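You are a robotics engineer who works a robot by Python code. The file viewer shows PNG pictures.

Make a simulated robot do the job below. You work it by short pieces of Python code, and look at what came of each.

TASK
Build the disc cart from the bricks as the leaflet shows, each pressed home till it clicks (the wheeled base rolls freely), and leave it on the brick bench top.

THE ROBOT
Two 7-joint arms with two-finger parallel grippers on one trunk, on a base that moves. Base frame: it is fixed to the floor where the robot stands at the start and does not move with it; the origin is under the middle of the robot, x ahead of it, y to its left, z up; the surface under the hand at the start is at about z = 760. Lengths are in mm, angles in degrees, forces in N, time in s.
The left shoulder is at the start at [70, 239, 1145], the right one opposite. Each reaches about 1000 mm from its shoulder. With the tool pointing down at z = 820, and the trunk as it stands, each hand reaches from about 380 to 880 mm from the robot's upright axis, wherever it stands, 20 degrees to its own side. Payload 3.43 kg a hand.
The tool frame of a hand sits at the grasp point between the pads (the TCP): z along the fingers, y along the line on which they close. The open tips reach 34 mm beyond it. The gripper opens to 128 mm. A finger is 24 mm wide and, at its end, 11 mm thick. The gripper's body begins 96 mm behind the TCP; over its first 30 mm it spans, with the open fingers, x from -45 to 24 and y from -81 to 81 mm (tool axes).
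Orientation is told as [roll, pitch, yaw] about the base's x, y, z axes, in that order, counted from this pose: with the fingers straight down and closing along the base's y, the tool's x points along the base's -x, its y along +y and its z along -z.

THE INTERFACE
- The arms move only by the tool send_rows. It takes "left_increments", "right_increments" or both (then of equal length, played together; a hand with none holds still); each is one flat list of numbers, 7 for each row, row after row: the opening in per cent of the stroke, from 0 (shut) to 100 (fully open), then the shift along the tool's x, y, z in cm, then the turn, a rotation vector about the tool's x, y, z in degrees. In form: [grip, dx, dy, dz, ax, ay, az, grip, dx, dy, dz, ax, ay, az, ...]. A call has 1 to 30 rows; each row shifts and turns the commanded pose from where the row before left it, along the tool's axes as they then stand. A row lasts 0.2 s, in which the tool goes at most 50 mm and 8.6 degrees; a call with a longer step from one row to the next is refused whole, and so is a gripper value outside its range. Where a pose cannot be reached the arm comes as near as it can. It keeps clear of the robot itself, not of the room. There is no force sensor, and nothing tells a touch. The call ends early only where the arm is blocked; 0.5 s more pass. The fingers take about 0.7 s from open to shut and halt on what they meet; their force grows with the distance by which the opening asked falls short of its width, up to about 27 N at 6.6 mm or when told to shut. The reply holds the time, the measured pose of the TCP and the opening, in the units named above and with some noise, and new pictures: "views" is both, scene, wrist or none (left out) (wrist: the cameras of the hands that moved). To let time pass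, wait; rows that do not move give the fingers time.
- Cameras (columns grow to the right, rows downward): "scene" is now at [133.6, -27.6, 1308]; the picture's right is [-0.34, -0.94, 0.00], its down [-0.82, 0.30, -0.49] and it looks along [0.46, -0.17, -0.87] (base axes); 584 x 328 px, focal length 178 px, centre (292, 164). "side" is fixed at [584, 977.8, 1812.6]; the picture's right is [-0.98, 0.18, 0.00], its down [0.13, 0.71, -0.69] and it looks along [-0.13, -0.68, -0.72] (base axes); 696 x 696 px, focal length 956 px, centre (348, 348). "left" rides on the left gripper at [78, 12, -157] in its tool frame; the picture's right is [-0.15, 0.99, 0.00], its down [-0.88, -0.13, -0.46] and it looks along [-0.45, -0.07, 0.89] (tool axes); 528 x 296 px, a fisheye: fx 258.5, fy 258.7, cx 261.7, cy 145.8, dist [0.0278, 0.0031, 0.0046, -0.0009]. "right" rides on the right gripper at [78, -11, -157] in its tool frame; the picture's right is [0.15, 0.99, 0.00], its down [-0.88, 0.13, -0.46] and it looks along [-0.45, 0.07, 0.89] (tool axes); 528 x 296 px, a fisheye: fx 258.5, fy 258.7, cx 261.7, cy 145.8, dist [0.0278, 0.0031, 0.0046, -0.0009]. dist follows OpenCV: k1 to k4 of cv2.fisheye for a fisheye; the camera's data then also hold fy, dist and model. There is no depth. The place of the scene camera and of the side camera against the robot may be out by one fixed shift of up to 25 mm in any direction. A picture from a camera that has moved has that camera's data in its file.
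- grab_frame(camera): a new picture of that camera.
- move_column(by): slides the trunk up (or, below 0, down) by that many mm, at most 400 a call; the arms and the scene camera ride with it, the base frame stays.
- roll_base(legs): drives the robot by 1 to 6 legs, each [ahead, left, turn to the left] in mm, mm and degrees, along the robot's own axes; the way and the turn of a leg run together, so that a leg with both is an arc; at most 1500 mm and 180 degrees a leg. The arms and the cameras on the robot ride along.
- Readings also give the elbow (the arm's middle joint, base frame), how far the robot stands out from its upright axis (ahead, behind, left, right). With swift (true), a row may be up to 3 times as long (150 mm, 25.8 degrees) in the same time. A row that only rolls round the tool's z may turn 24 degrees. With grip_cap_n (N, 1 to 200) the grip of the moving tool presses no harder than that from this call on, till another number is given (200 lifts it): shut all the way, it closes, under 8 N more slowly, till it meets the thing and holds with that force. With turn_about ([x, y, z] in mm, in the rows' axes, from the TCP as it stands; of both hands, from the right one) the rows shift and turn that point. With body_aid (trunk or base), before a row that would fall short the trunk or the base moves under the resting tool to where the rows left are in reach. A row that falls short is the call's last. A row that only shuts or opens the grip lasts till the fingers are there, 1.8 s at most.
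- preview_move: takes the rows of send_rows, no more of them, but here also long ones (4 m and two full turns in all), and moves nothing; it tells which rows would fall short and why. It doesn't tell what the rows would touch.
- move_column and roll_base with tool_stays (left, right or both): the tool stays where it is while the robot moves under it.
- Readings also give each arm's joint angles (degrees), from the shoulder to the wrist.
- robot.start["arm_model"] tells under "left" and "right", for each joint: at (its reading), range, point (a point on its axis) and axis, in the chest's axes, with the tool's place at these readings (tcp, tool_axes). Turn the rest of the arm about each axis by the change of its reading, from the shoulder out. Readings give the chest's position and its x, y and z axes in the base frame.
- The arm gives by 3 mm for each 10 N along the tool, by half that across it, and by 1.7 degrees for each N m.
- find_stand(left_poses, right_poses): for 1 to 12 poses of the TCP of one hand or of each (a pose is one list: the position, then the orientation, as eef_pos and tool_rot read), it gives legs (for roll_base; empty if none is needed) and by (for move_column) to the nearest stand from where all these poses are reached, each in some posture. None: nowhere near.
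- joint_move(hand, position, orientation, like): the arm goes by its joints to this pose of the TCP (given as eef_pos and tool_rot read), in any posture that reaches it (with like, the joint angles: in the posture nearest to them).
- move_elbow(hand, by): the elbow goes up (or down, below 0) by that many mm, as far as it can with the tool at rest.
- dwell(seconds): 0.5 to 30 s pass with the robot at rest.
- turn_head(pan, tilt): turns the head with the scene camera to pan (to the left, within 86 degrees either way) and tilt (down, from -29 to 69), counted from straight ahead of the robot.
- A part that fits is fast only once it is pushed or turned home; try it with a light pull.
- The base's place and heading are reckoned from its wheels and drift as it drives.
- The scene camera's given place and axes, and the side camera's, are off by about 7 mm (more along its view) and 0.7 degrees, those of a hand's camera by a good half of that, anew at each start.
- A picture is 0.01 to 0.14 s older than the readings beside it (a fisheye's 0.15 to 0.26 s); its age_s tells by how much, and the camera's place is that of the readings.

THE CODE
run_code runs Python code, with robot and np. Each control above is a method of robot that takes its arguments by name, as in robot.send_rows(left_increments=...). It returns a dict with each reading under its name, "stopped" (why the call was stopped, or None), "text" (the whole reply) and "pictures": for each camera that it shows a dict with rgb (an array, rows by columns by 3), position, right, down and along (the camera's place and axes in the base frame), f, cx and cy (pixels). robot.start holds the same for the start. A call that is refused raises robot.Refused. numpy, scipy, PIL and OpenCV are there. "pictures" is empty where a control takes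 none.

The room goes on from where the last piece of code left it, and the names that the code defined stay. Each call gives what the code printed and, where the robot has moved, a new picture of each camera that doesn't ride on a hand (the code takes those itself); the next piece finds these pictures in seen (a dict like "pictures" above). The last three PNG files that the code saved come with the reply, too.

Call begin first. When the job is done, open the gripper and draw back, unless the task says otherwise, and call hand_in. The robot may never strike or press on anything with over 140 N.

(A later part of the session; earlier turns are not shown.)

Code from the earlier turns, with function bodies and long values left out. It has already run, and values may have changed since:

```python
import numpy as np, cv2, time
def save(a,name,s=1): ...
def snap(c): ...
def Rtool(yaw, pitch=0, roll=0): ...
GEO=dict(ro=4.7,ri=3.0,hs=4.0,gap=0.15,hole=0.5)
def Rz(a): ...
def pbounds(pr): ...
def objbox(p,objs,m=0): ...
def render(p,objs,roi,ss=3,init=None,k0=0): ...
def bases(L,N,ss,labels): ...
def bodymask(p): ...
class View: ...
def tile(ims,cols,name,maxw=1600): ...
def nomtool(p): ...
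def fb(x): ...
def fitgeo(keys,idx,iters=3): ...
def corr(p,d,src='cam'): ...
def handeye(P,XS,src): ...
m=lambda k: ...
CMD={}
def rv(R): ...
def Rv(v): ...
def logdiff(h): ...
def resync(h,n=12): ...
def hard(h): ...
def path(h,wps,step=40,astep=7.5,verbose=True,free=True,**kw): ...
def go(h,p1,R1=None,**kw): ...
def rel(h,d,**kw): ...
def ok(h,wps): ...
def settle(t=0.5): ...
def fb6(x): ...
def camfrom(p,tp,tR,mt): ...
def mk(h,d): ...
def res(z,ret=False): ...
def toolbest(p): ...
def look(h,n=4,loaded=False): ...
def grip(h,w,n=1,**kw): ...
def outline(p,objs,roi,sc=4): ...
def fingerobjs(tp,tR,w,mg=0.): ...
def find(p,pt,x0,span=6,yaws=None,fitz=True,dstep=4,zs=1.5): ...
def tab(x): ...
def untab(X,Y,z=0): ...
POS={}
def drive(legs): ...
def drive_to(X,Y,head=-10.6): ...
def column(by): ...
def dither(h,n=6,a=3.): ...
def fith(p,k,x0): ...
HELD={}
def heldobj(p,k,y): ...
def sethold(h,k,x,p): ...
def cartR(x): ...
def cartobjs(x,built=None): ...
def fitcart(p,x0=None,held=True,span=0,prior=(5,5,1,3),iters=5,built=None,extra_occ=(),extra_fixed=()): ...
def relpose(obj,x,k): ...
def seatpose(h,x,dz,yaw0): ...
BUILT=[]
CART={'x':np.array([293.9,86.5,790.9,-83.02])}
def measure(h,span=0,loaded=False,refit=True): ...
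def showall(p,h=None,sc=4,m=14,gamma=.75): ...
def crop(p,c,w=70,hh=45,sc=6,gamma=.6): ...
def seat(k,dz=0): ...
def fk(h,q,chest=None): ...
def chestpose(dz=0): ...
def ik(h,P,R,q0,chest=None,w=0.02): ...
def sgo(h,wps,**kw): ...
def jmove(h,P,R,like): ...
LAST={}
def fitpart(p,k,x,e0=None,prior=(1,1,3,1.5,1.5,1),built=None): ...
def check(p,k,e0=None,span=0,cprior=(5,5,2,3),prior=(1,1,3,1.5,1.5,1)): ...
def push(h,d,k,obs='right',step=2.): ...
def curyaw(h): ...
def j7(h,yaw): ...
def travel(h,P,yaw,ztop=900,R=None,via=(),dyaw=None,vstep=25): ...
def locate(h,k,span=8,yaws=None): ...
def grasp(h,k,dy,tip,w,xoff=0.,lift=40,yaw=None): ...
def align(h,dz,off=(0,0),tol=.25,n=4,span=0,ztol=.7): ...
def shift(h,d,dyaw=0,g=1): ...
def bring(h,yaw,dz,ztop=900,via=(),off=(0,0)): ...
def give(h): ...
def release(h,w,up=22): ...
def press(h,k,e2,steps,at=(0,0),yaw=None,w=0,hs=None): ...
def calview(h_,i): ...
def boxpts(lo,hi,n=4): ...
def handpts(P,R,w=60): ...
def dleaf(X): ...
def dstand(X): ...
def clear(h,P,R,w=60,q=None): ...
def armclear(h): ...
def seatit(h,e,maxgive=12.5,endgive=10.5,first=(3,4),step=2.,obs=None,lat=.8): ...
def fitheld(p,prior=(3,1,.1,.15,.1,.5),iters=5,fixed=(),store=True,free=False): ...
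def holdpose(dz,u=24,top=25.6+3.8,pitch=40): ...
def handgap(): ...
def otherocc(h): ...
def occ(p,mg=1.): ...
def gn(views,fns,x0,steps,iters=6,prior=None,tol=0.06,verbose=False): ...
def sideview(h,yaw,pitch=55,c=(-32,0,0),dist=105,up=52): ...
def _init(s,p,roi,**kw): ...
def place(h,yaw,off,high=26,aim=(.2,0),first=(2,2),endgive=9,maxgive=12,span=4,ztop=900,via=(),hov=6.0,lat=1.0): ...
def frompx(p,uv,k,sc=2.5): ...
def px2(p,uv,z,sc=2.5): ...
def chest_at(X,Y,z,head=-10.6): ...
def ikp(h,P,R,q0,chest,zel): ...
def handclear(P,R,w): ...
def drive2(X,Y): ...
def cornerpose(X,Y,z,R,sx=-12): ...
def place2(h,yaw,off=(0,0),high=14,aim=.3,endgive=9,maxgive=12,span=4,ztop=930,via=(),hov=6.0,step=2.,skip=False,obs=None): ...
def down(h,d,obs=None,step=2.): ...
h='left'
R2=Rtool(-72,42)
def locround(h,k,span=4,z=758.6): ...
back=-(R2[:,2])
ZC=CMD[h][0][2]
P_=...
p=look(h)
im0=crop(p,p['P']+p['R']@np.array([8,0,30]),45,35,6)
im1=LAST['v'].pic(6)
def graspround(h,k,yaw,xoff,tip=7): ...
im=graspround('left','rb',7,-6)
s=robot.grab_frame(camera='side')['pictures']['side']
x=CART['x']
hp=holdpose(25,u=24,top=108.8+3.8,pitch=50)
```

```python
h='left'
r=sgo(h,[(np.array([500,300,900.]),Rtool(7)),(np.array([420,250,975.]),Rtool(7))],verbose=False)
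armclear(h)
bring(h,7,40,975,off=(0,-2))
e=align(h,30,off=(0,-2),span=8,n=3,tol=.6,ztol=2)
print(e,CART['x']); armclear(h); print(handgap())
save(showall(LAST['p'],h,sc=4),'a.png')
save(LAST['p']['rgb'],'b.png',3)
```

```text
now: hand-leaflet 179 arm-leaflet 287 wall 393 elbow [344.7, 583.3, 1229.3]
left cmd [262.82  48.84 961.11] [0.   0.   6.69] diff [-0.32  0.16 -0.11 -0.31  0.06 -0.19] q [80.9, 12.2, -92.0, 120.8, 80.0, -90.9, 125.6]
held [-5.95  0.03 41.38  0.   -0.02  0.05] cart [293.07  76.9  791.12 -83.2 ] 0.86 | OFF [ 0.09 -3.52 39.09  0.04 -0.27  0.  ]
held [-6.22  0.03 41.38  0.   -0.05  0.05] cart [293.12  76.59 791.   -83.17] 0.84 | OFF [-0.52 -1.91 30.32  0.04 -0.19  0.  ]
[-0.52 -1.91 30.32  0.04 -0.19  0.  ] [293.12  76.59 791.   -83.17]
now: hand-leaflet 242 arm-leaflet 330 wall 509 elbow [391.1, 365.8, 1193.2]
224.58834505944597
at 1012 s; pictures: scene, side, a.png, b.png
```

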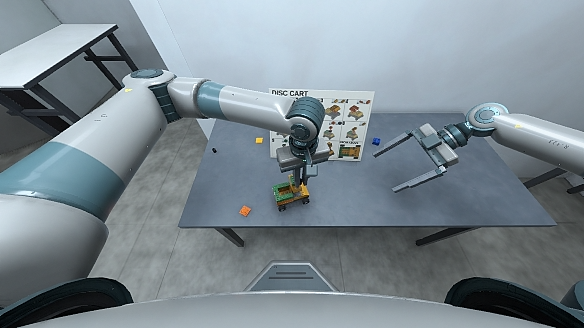

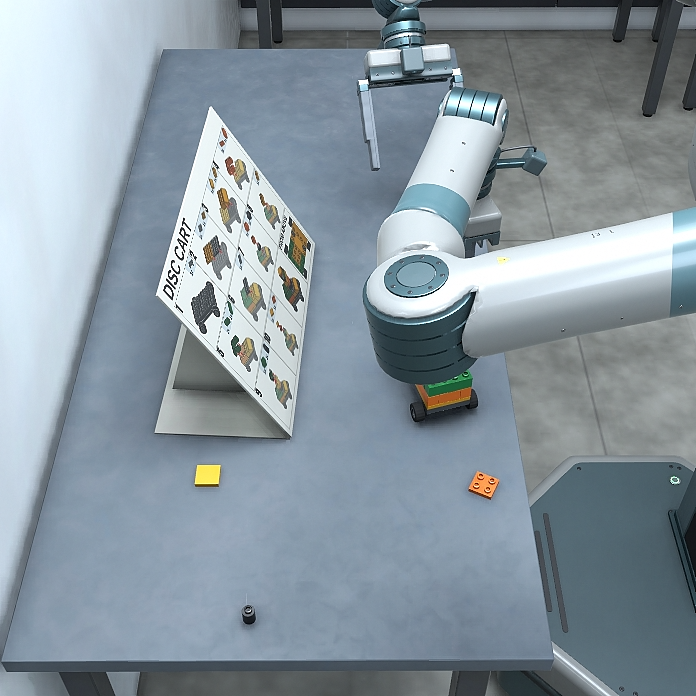

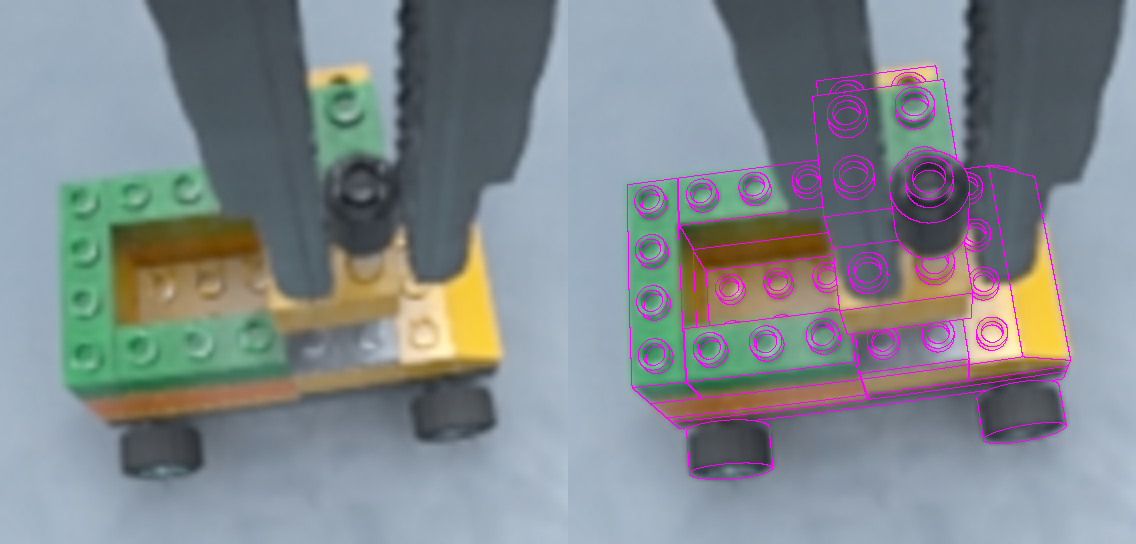

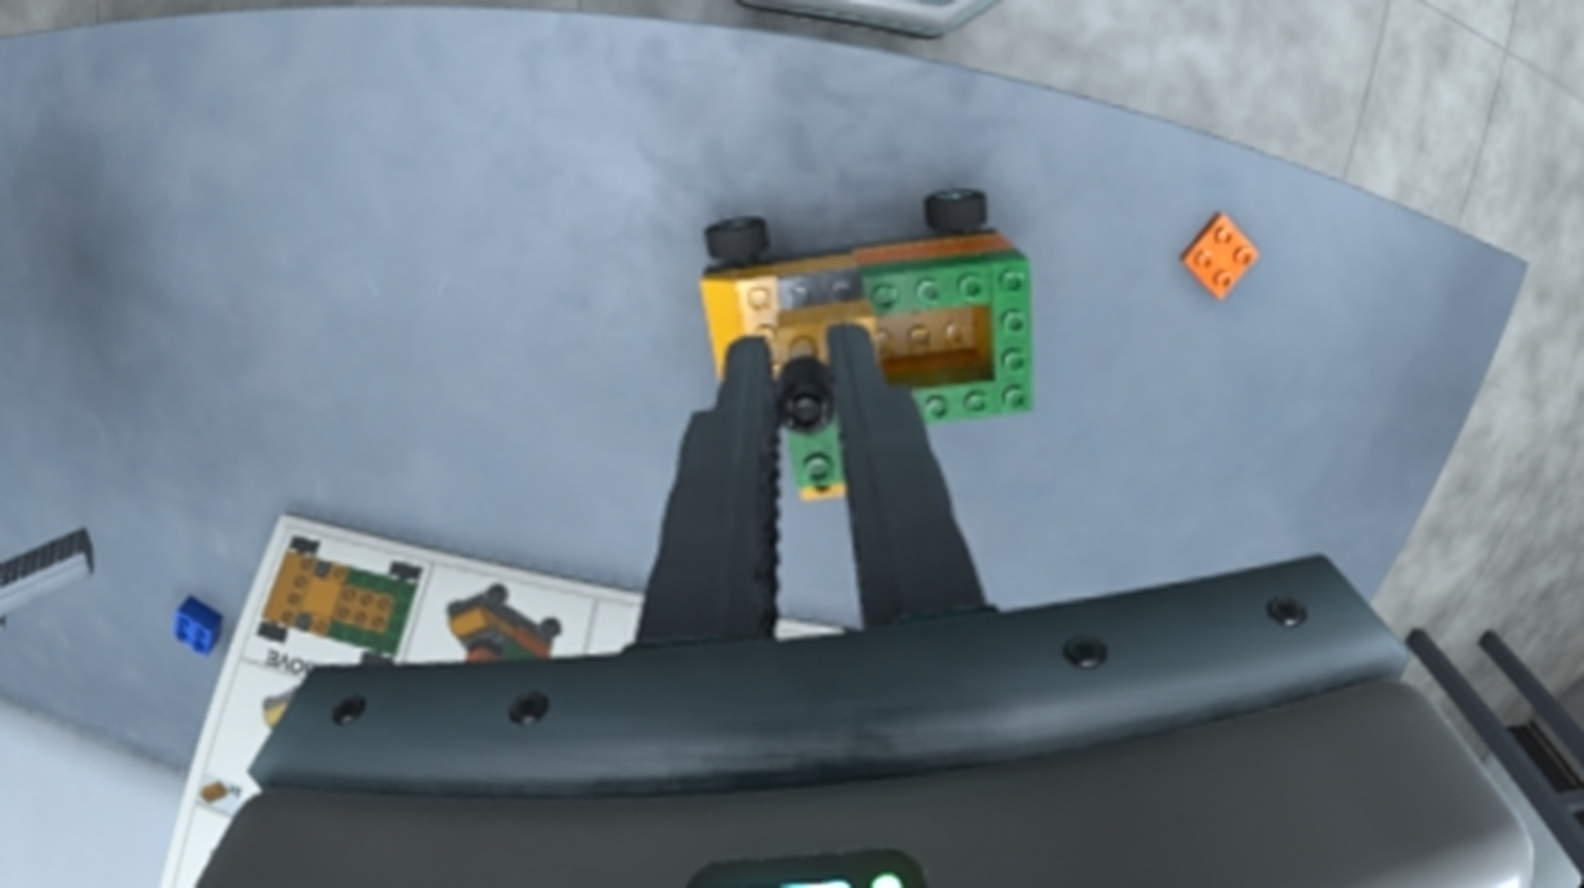

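```python
from scipy.spatial import cKDTree
x=CART['x']; PL,RL=seatpose('left',x,-3,7)
def hold2(dz,v=7,pitch=60,u=24,top=108.8+3.8):
    P,R=holdpose(dz,u=u,top=top,pitch=pitch); return P+Rz(CART['x'][3])@np.array([0,v,0]),R
A=handpts(PL,RL,22); print(A.shape)
for pitch in (50,55,60,65):
    for dz in (25,4,-3):
        P,R=hold2(dz,7,pitch); B=handpts(P,R,0)
        print(pitch,dz,P,'gap %.1f'%cKDTree(A).query(B)[0].min(),'tip',Rz(x[3]).T@(P+34*R[:,2]-x[:3]))
    print(clear('right',P,R,0))
P,R=hold2(25,7,60)
print(ok('right',[(P+Rz(x[3])@np.array([60,0,15]),R),(P,R),hold2(-3,7,60)]))
```

```text
(442, 3)
50 25 [305.19  34.63 960.29] gap 5.7 tip [ 17.05   7.   147.44]
50 4 [305.19  34.63 939.29] gap 7.7 tip [ 17.05   7.   126.44]
50 -3 [305.19  34.63 932.29] gap 7.1 tip [ 17.05   7.   119.44]
clear: leaflet 154 stand 154 wall 406 arm-leaflet 198 | ik err 0.0 margin 31 [ 65.  44. -86. 113. -73.  49. 125.]
None
55 25 [305.51  31.96 958.5 ] gap 8.3 tip [ 17.94   7.   148.  ]
55 4 [305.51  31.96 937.5 ] gap 8.9 tip [ 17.94   7.   127.  ]
55 -3 [305.51  31.96 930.5 ] gap 8.5 tip [ 17.94   7.   120.  ]
clear: leaflet 144 stand 144 wall 401 arm-leaflet 184 | ik err 0.0 margin 33 [ 62.  45. -84. 111. -67.  48. 118.]
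None
60 25 [305.81  29.45 956.49] gap 8.4 tip [ 18.87   7.   148.49]
60 4 [305.81  29.45 935.49] gap 9.4 tip [ 18.87   7.   127.49]
60 -3 [305.81  29.45 928.49] gap 8.2 tip [ 18.87   7.   120.49]
clear: leaflet 134 stand 134 wall 398 arm-leaflet 170 | ik err 0.0 margin 36 [ 60.  46. -85. 108. -59.  46. 109.]
None
65 25 [306.09  27.13 954.26] gap 8.3 tip [ 19.83   7.   148.9 ]
65 4 [306.09  27.13 933.26] gap 9.3 tip [ 19.83   7.   127.9 ]
65 -3 [306.09  27.13 926.26] gap 8.6 tip [ 19.83   7.   120.9 ]
clear: leaflet 123 stand 123 wall 394 arm-leaflet 156 | ik err 0.0 margin 38 [ 57.  46. -83. 106. -52.  47. 101.]
None
True
at 1012 s; pictures: scene, side
```

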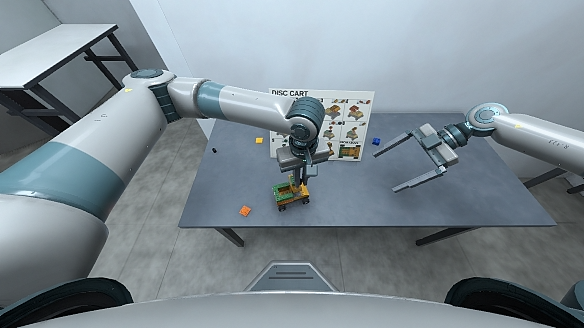

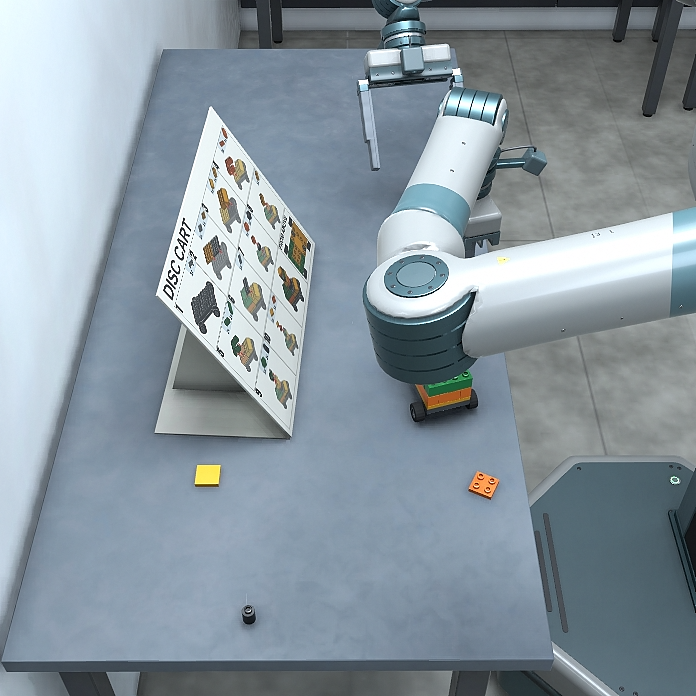

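```python
h='left'
shift(h,[0.4,0.3,-20])
e=align(h,7,off=(0,-.6),n=3,tol=.3,ztol=1)
grip('right',0)
x=CART['x']; P,R=hold2(20,10,60)
r=sgo('right',[(P+Rz(x[3])@np.array([60,0,10]),R)],verbose=True)
print(handgap())
q=look('right'); xr,v=fitcart(q,CART['x'].copy(),span=4); print('cart by right',xr,v.score,'left',CART['x'],'off',q['P']-q['cp'])
save(q['rgb'],'a.png',3); save(crop(q,seat('rb'),55,32,10),'b.png')
```

```text
held [-6.    0.03 41.35  0.   -0.    0.05] cart [292.85  76.69 790.98 -83.17] 0.84 | OFF [ 0.15 -1.2  10.17 -0.04 -0.23  0.  ]
held [-6.1   0.03 41.36  0.   -0.01  0.05] cart [292.97  76.72 790.79 -83.17] 0.82 | OFF [ 0.01 -1.06  7.28  0.03 -0.26  0.  ]
held [-6.07  0.03 41.36  0.   -0.01  0.05] cart [293.06  76.68 790.59 -83.18] 0.83 | OFF [ 0.17 -0.29  6.78 -0.01 -0.19  0.  ]
right cmd [315.84 -29.68 961.09] [  0.   -60.    96.82] diff [ 0.36  2.18  0.51 -0.02  0.2  -0.17] q [55.0, 50.2, -70.6, 107.9, -58.5, 57.9, 109.4]
27.559427441027584
cart by right [291.36  76.9  791.53 -83.17] 0.8518307868293097 left [293.06  76.68 790.59 -83.18] off [-0.01  0.83  0.12]
at 1020 s; pictures: scene, side, a.png, b.png
```

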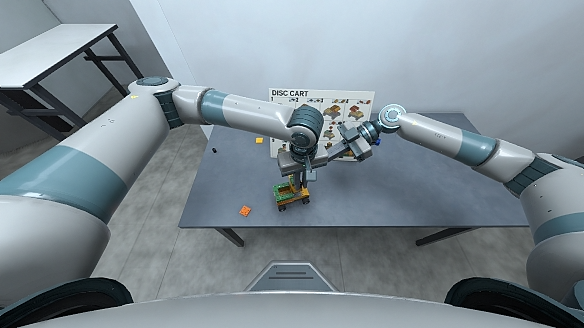

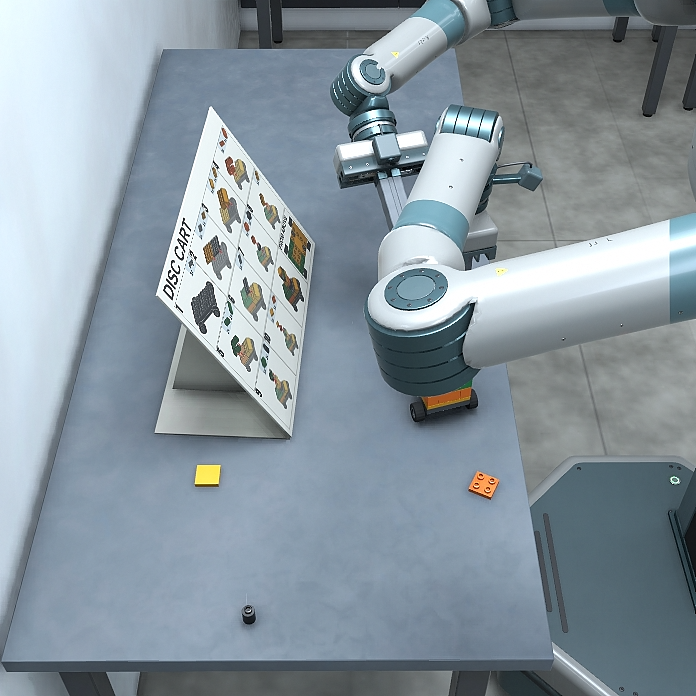

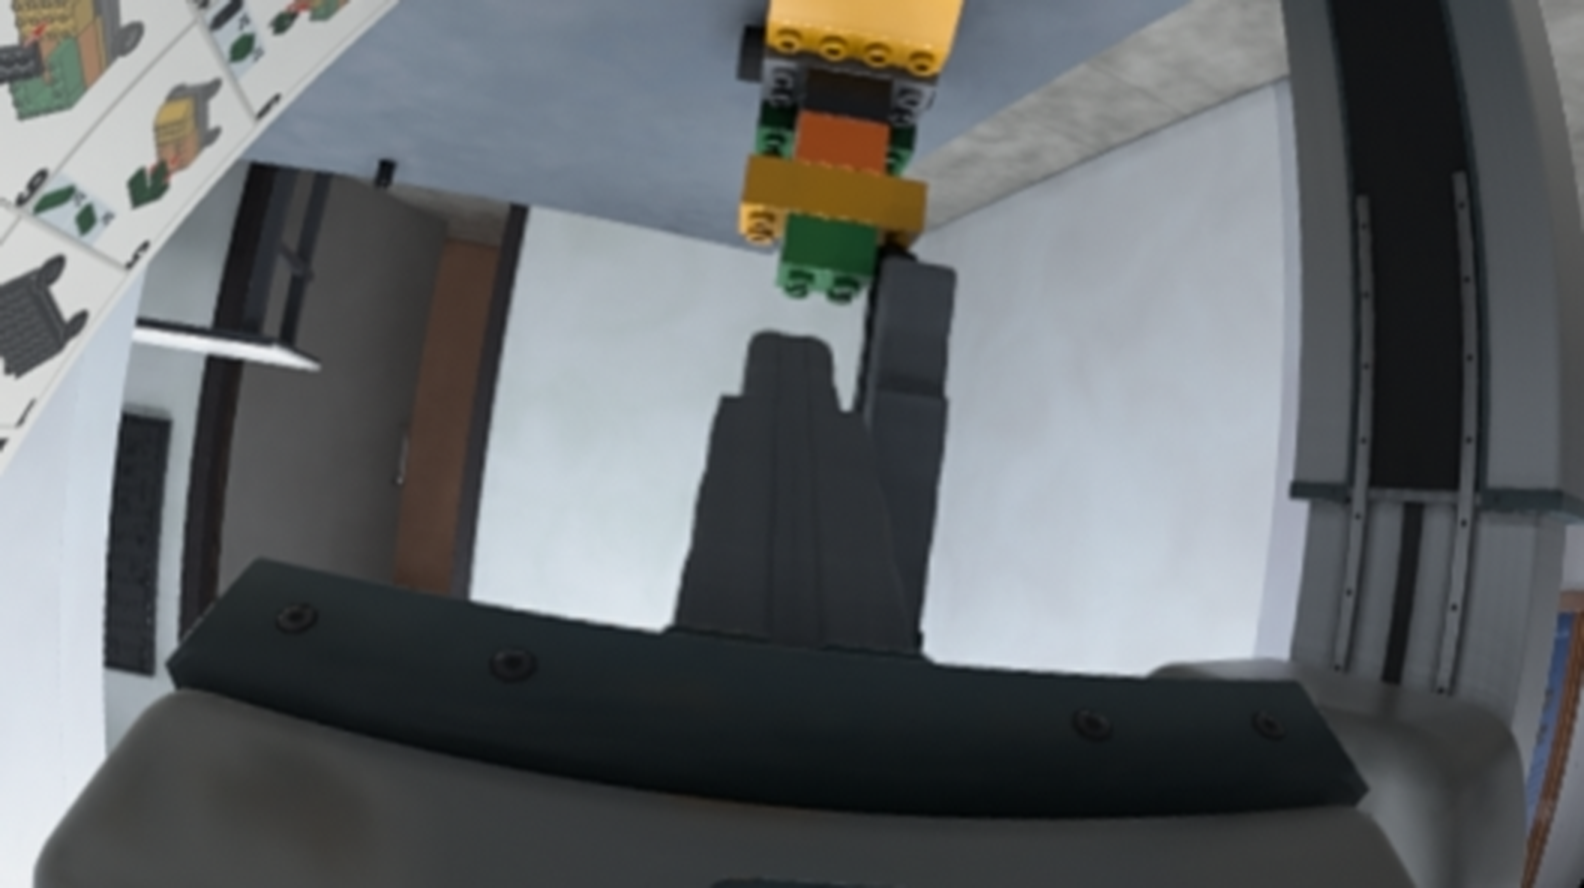

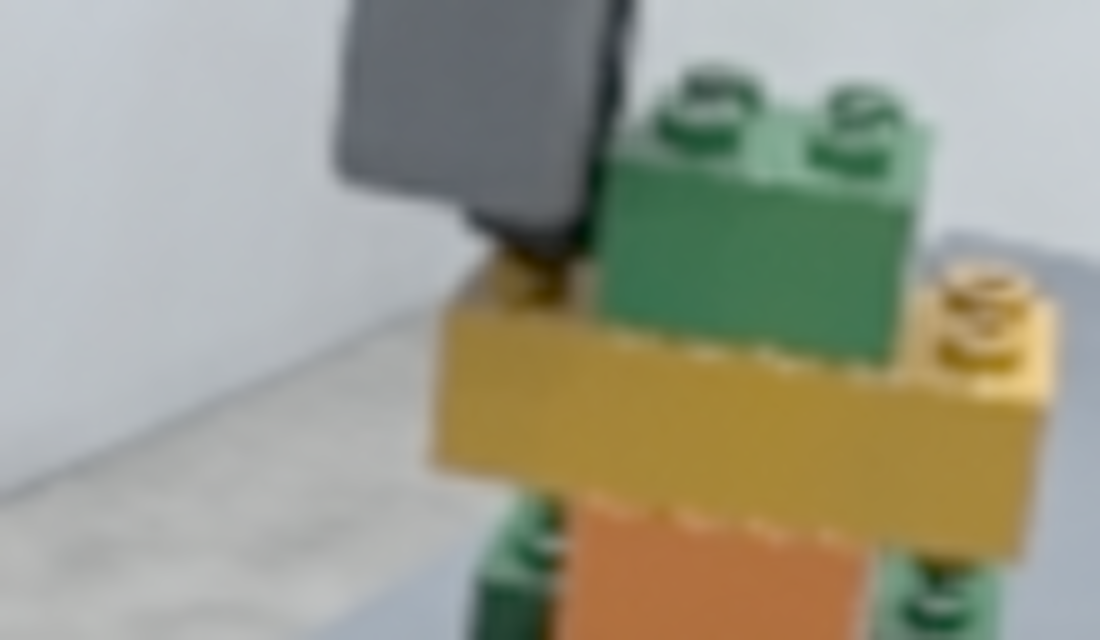

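```python
def hold3(xr,off,dz,v=10,pitch=60,u=24,top=108.8+3.8):
    xs=CART['x'].copy(); CART['x']=xr.copy()
    try: P,R=hold2(dz,v,pitch,u,top)
    finally: CART['x']=xs
    return P-off,R
off=q['P']-q['cp']
P,R=hold3(xr,off,10)
r=sgo('right',[(P+Rz(xr[3])@np.array([22,0,2]),R,15),(P,R,8)],verbose=True)
q=look('right'); xr,v=fitcart(q,xr); off=q['P']-q['cp']; print('cart by right',xr,v.score,'off',off,handgap())
P,R=hold3(xr,off,3.5)
go('right',P,R,step=4)
q=look('right'); xr,v=fitcart(q,xr); off=q['P']-q['cp']; print('cart by right',xr,v.score,'off',off,handgap())
print('tip',Rz(xr[3]).T@(q['P']+34*q['R'][:,2]-xr[:3]))
e=align('left',6,off=(0,.1),n=3,tol=.25,ztol=1)
save(q['rgb'],'a.png',3); save(LAST['p']['rgb'],'c.png',3); save(crop(q,seat('rb'),55,32,10),'b.png')
```

```text
right cmd [307.05  29.3  941.91] [  0.   -60.    96.83] diff [ 0.05  0.1   0.79 -0.02  0.15 -0.27] q [54.3, 45.4, -74.1, 110.8, -65.3, 51.6, 115.6]
cart by right [292.45  76.57 791.62 -83.14] 0.8346641425517075 off [-0.24  0.27  0.45] 11.011289593859129
right cmd [308.39  29.53 935.17] [  0.   -60.    96.86] diff [-0.09  0.47  0.83 -0.02  0.15 -0.3 ] q [53.8, 45.2, -74.1, 110.0, -65.2, 51.7, 114.7]
cart by right [291.99  77.24 791.55 -83.1 ] 0.8269595620298467 off [-0.52  0.08  0.18] 11.241269774974487
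tip [ 19.75  10.08 126.8 ]
held [-6.06  0.03 41.36  0.   -0.01  0.05] cart [293.26  76.84 790.67 -83.18] 0.82 | OFF [ 0.18 -0.26  6.69 -0.01 -0.19  0.  ]
held [-6.15  0.03 41.36  0.   -0.02  0.05] cart [292.88  77.05 791.32 -83.2 ] 0.82 | OFF [ 0.13 -0.14  5.94 -0.03 -0.15  0.  ]
at 1025 s; pictures: scene, side, a.png, c.png, b.png
```

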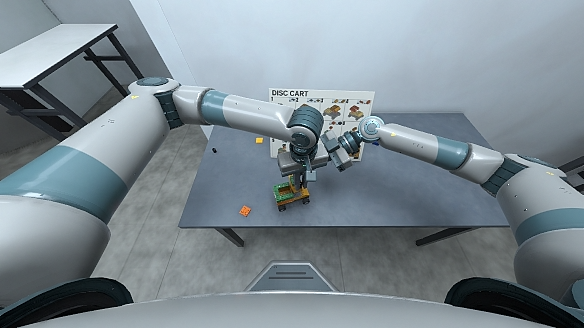

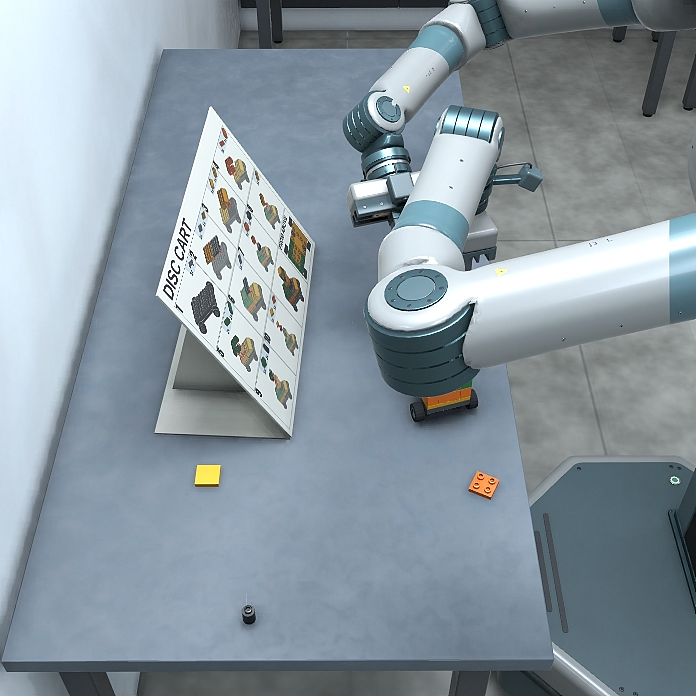

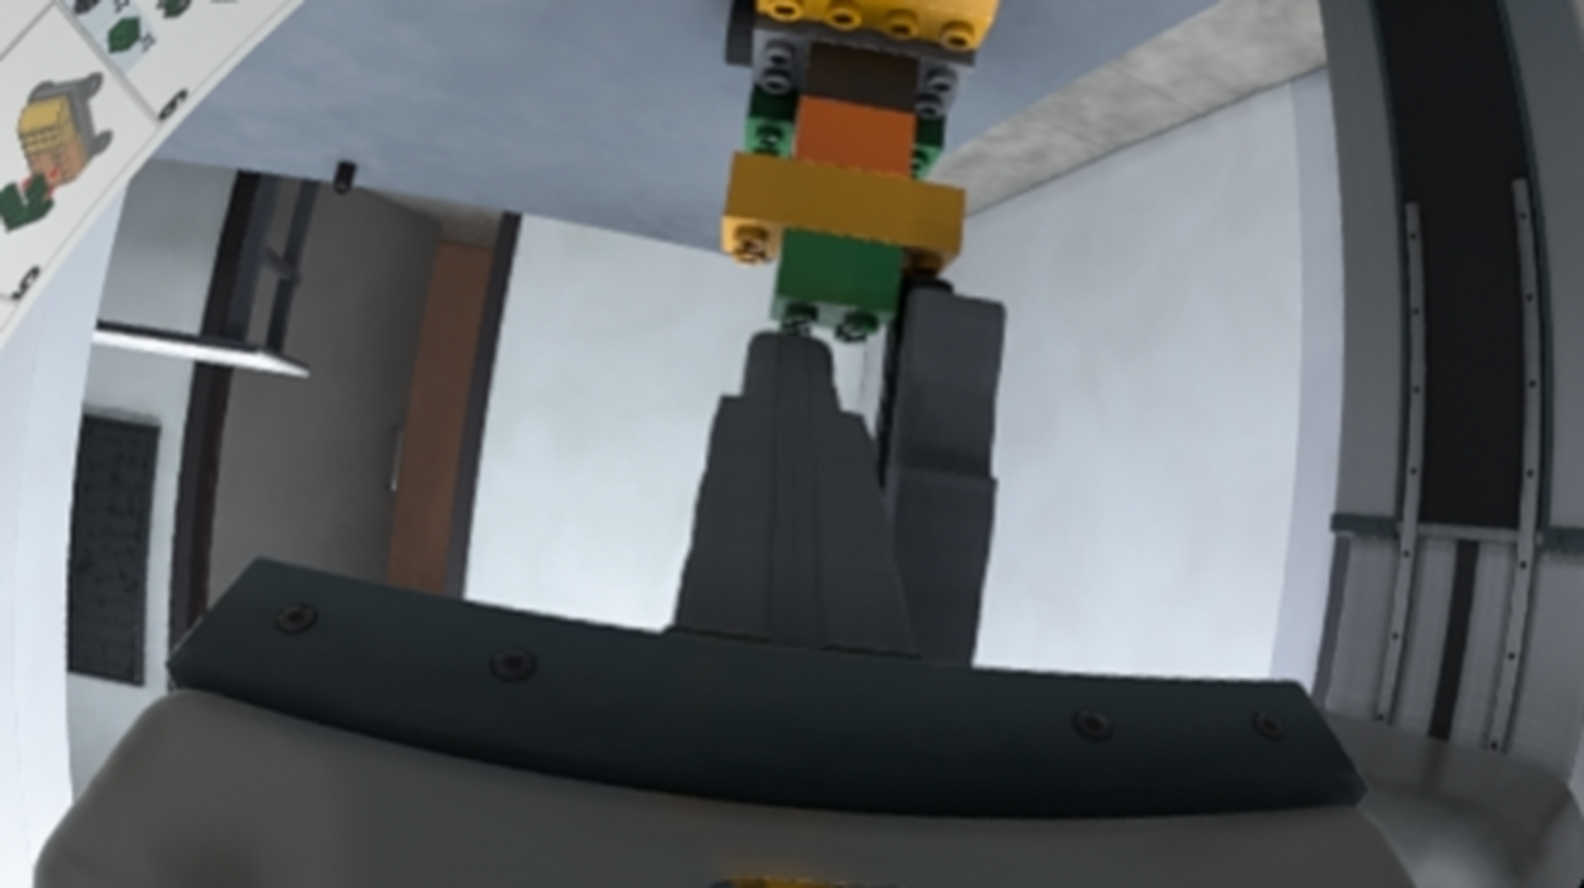

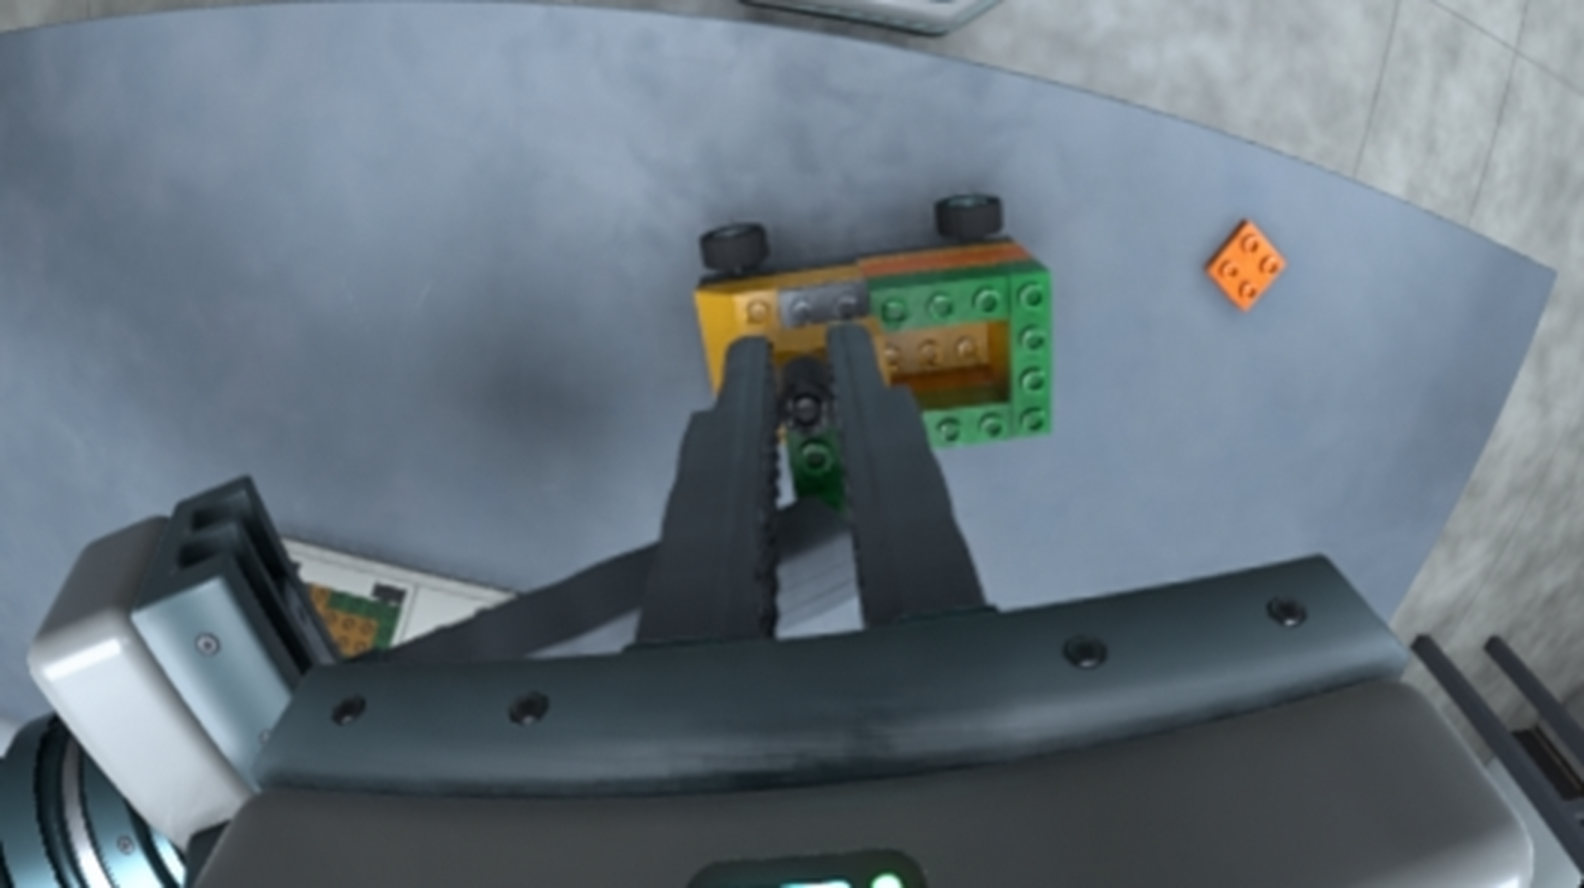

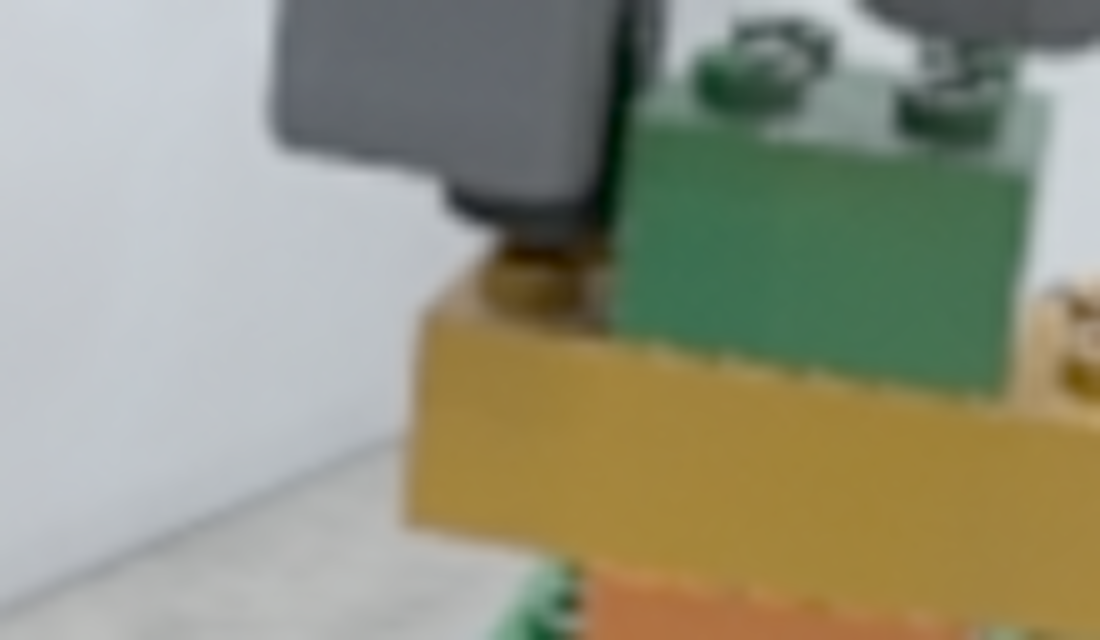

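```python
rel('right',[0,0,-6.2],step=2,free=False,verbose=True)
q=look('right',loaded=True); xr2,v=fitcart(q,xr); print('cart by right',xr2,v.score,'read',q['P']-CMD['right'][0])
print('tip',Rz(xr2[3]).T@(q['P']+34*q['R'][:,2]-xr2[:3]))
h='left'
e=align(h,6,off=(0,.1),n=3,tol=.25,ztol=1)
q=look('right',loaded=True); ims=[crop(q,seat('rb'),40,26,7)]
def dn(h,d,k):
    down(h,d); q=look('right',loaded=True); LAST['q']=q; return crop(q,seat(k),40,26,7)
z0=CMD[h][0][2]; e0=e.copy()
for d in (1.5,1.2):
    ims.append(dn(h,d,'rb')); e=LAST['e']; print('   give %.1f'%((z0-CMD[h][0][2])-(e0[2]-e[2])))
tile(ims,3,'a.png',1800)
```

```text
right cmd [308.39  29.53 928.97] [  0.   -60.    96.86] diff [-1.19  0.87  3.33  0.18  0.17 -0.1 ] q [53.3, 44.9, -74.1, 109.5, -65.1, 51.5, 114.0]
cart by right [290.88  78.11 791.14 -83.22] 0.8252396846080481 read [-1.39  1.74  2.3 ]
tip [ 18.88  10.5  123.29]
held [-6.21  0.03 41.36  0.   -0.03  0.05] cart [293.08  77.37 790.98 -83.16] 0.81 | OFF [ 0.39 -0.4   6.28 -0.01 -0.15  0.  ]
held [-6.06  0.03 41.36  0.   -0.01  0.05] cart [293.09  76.6  790.76 -83.19] 0.82 | OFF [-0.65  0.53  5.57 -0.04 -0.2   0.  ]
held [-6.14  0.03 41.36  0.   -0.02  0.05] cart [292.57  77.05 790.94 -83.13] 0.82 | OFF [ 0.17  0.08  5.84  0.04 -0.22  0.  ]
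cmdz 926.5 read [0.13 1.28 1.07] | held [-6.22 41.38 -0.07] | cart [293.27  77.47 791.38 -83.18] 0.82 | OFF [-0.11  0.14  5.24  0.02 -0.29  0.  ] w 14.3
   give 0.9
cmdz 925.3 read [-1.07  2.13 -0.28] | held [-6.18 41.36 -0.06] | cart [292.    77.96 790.69 -83.18] 0.80 | OFF [-0.42  0.23  3.39  0.03 -0.32  0.  ] w 14.3
   give 0.3
at 1033 s; pictures: scene, side, a.png
```

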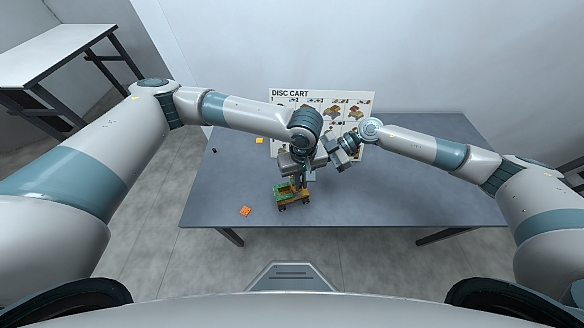

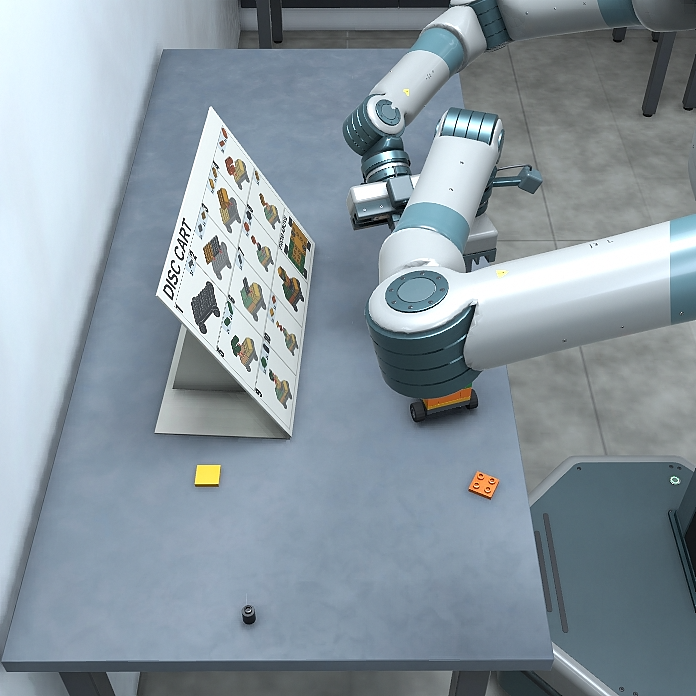

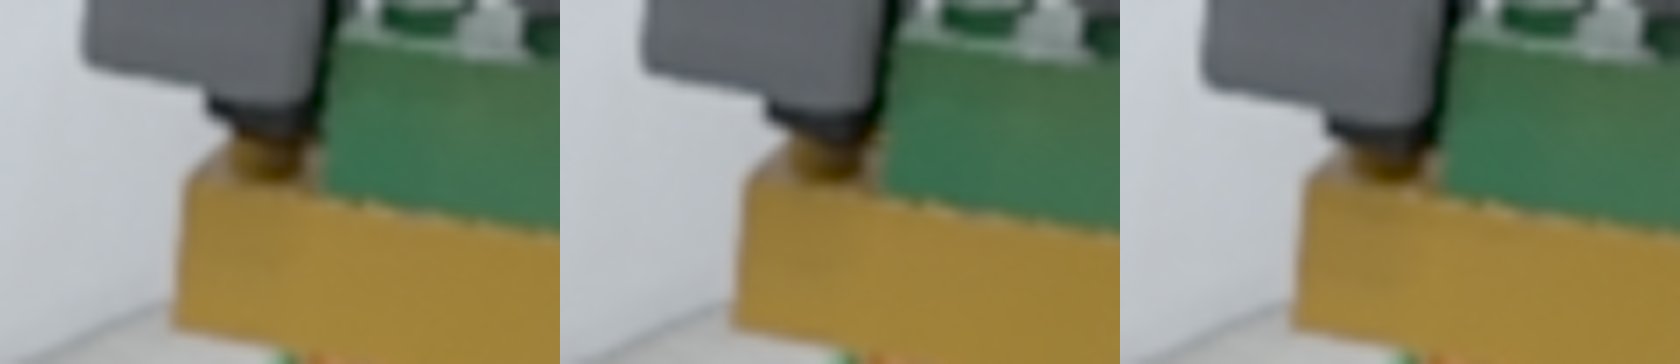

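```python
ims=[]
rel(h,Rz(CART['x'][3])@np.array([0.3,-0.1,0]),step=2,free=False,verbose=False)
for i in range(6):
    ims.append(dn(h,1.2,'rb')); e=LAST['e']; g=(z0-CMD[h][0][2])-(e0[2]-e[2]); print('   give %.1f'%g)
    if g>3.2 or np.abs(e[:2]).max()>1.0: break
tile(ims,3,'a.png',1800)
```

```text
cmdz 924.1 read [-0.91  0.94  0.22] | held [-6.23 41.36 -0.07] | cart [292.07  76.48 790.38 -83.22] 0.79 | OFF [-0.43  0.37  3.01  0.11 -0.27  0.  ] w 14.3
   give 1.1
cmdz 922.9 read [-1.31  1.34  1.37] | held [-6.11 41.33 -0.04] | cart [291.52  76.63 791.21 -83.27] 0.78 | OFF [-0.56  0.41  2.16  0.02 -0.35  0.  ] w 14.3
   give 1.4
cmdz 921.7 read [-0.46  1.44  0.92] | held [-6.1  41.4  -0.03] | cart [292.64  76.75 791.06 -83.29] 0.80 | OFF [-0.57  0.22  0.6   0.12 -0.35  0.  ] w 14.3
   give 1.1
cmdz 920.5 read [-0.36  1.89  1.12] | held [-6.28 41.51 -0.08] | cart [292.59  77.25 790.74 -83.19] 0.80 | OFF [-0.55  0.45 -0.19  0.09 -0.34  0.  ] w 14.3
   give 1.5
cmdz 919.3 read [-0.16  0.89  2.07] | held [-6.18 41.46 -0.03] | cart [293.07  76.43 790.89 -83.19] 0.80 | OFF [-0.45  0.16 -0.54  0.2  -0.29  0.  ] w 14.3
   give 2.3
cmdz 918.1 read [-0.16  0.84  3.27] | held [-6.22 41.46 -0.05] | cart [293.08  76.38 790.9  -83.2 ] 0.80 | OFF [-0.45  0.2  -0.54  0.23 -0.29  0.  ] w 14.3
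   give 3.5
at 1043 s; pictures: scene, side, a.png
```

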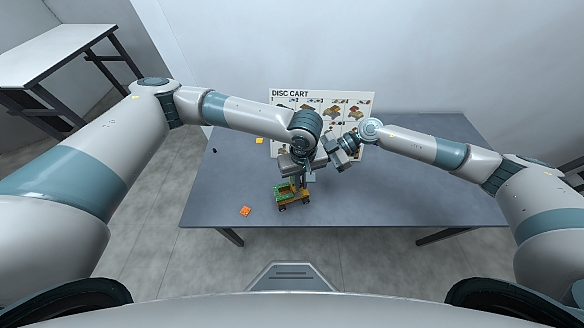

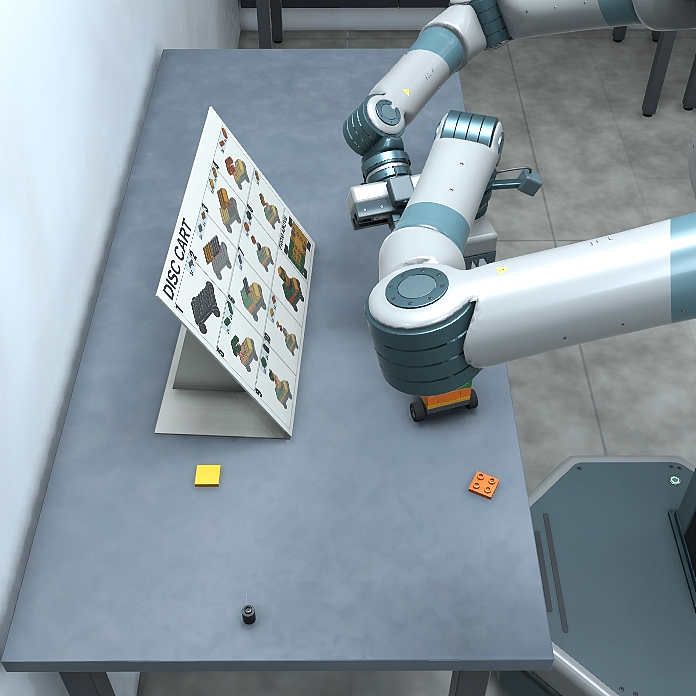

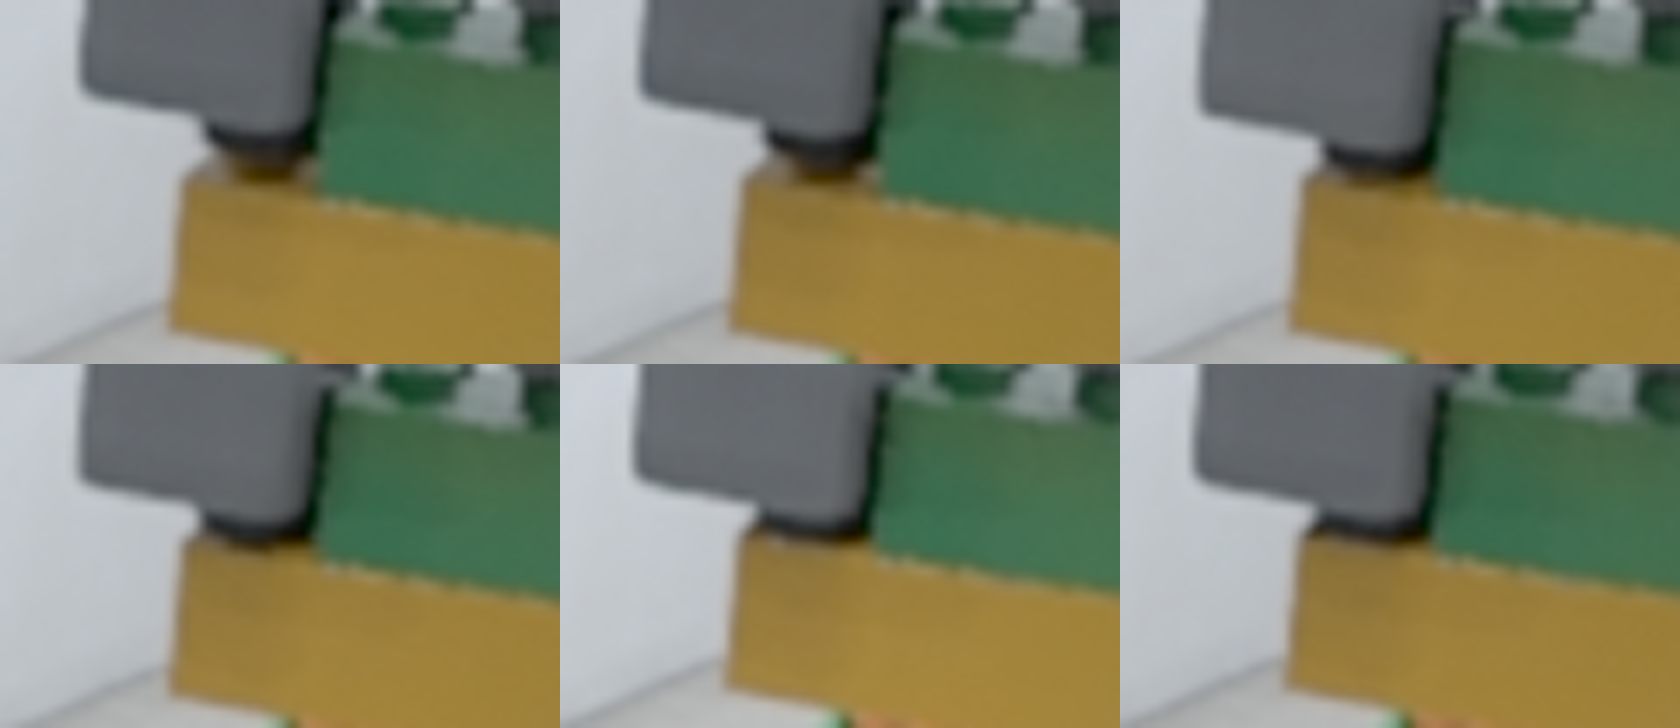

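```python
ims=[dn(h,1.0,'rb')]
rel(h,[0,0,3.8],step=2,free=False,verbose=False)
grip(h,24,n=2)
rel(h,[0,0,3],step=2,free=False,verbose=False)
rel(h,Rz(CART['x'][3])@np.array([0,-2,0]),step=2,verbose=False)
rel(h,[0,0,45],step=10,verbose=False)
HELD.pop(h,None)
q=look('right',loaded=True); ims.append(crop(q,seat('rb'),40,26,7))
rel('right',[0,0,7],step=2,free=False,verbose=False)
rel('right',Rz(CART['x'][3])@np.array([30,0,8]),step=10,verbose=False)
BUILT.append('rb')
q=look('right'); ims.append(crop(q,seat('rb'),40,26,7))
print(check(q,'rb') is not None)
tile(ims,3,'a.png',1800); save(showall(q,None,sc=5),'b.png')
```

```text
cmdz 917.1 read [-0.26  0.74  4.22] | held [-6.23 41.48 -0.05] | cart [293.    76.28 790.93 -83.2 ] 0.80 | OFF [-0.45  0.22 -0.64  0.27 -0.29  0.  ] w 14.3
check rb cart [292.03  76.43 791.7  -83.2 ] OFF [-1.81 -0.06 -0.46  0.37 -1.02  0.  ] 0.84 0.96
True
at 1052 s; pictures: scene, side, a.png, b.png
```

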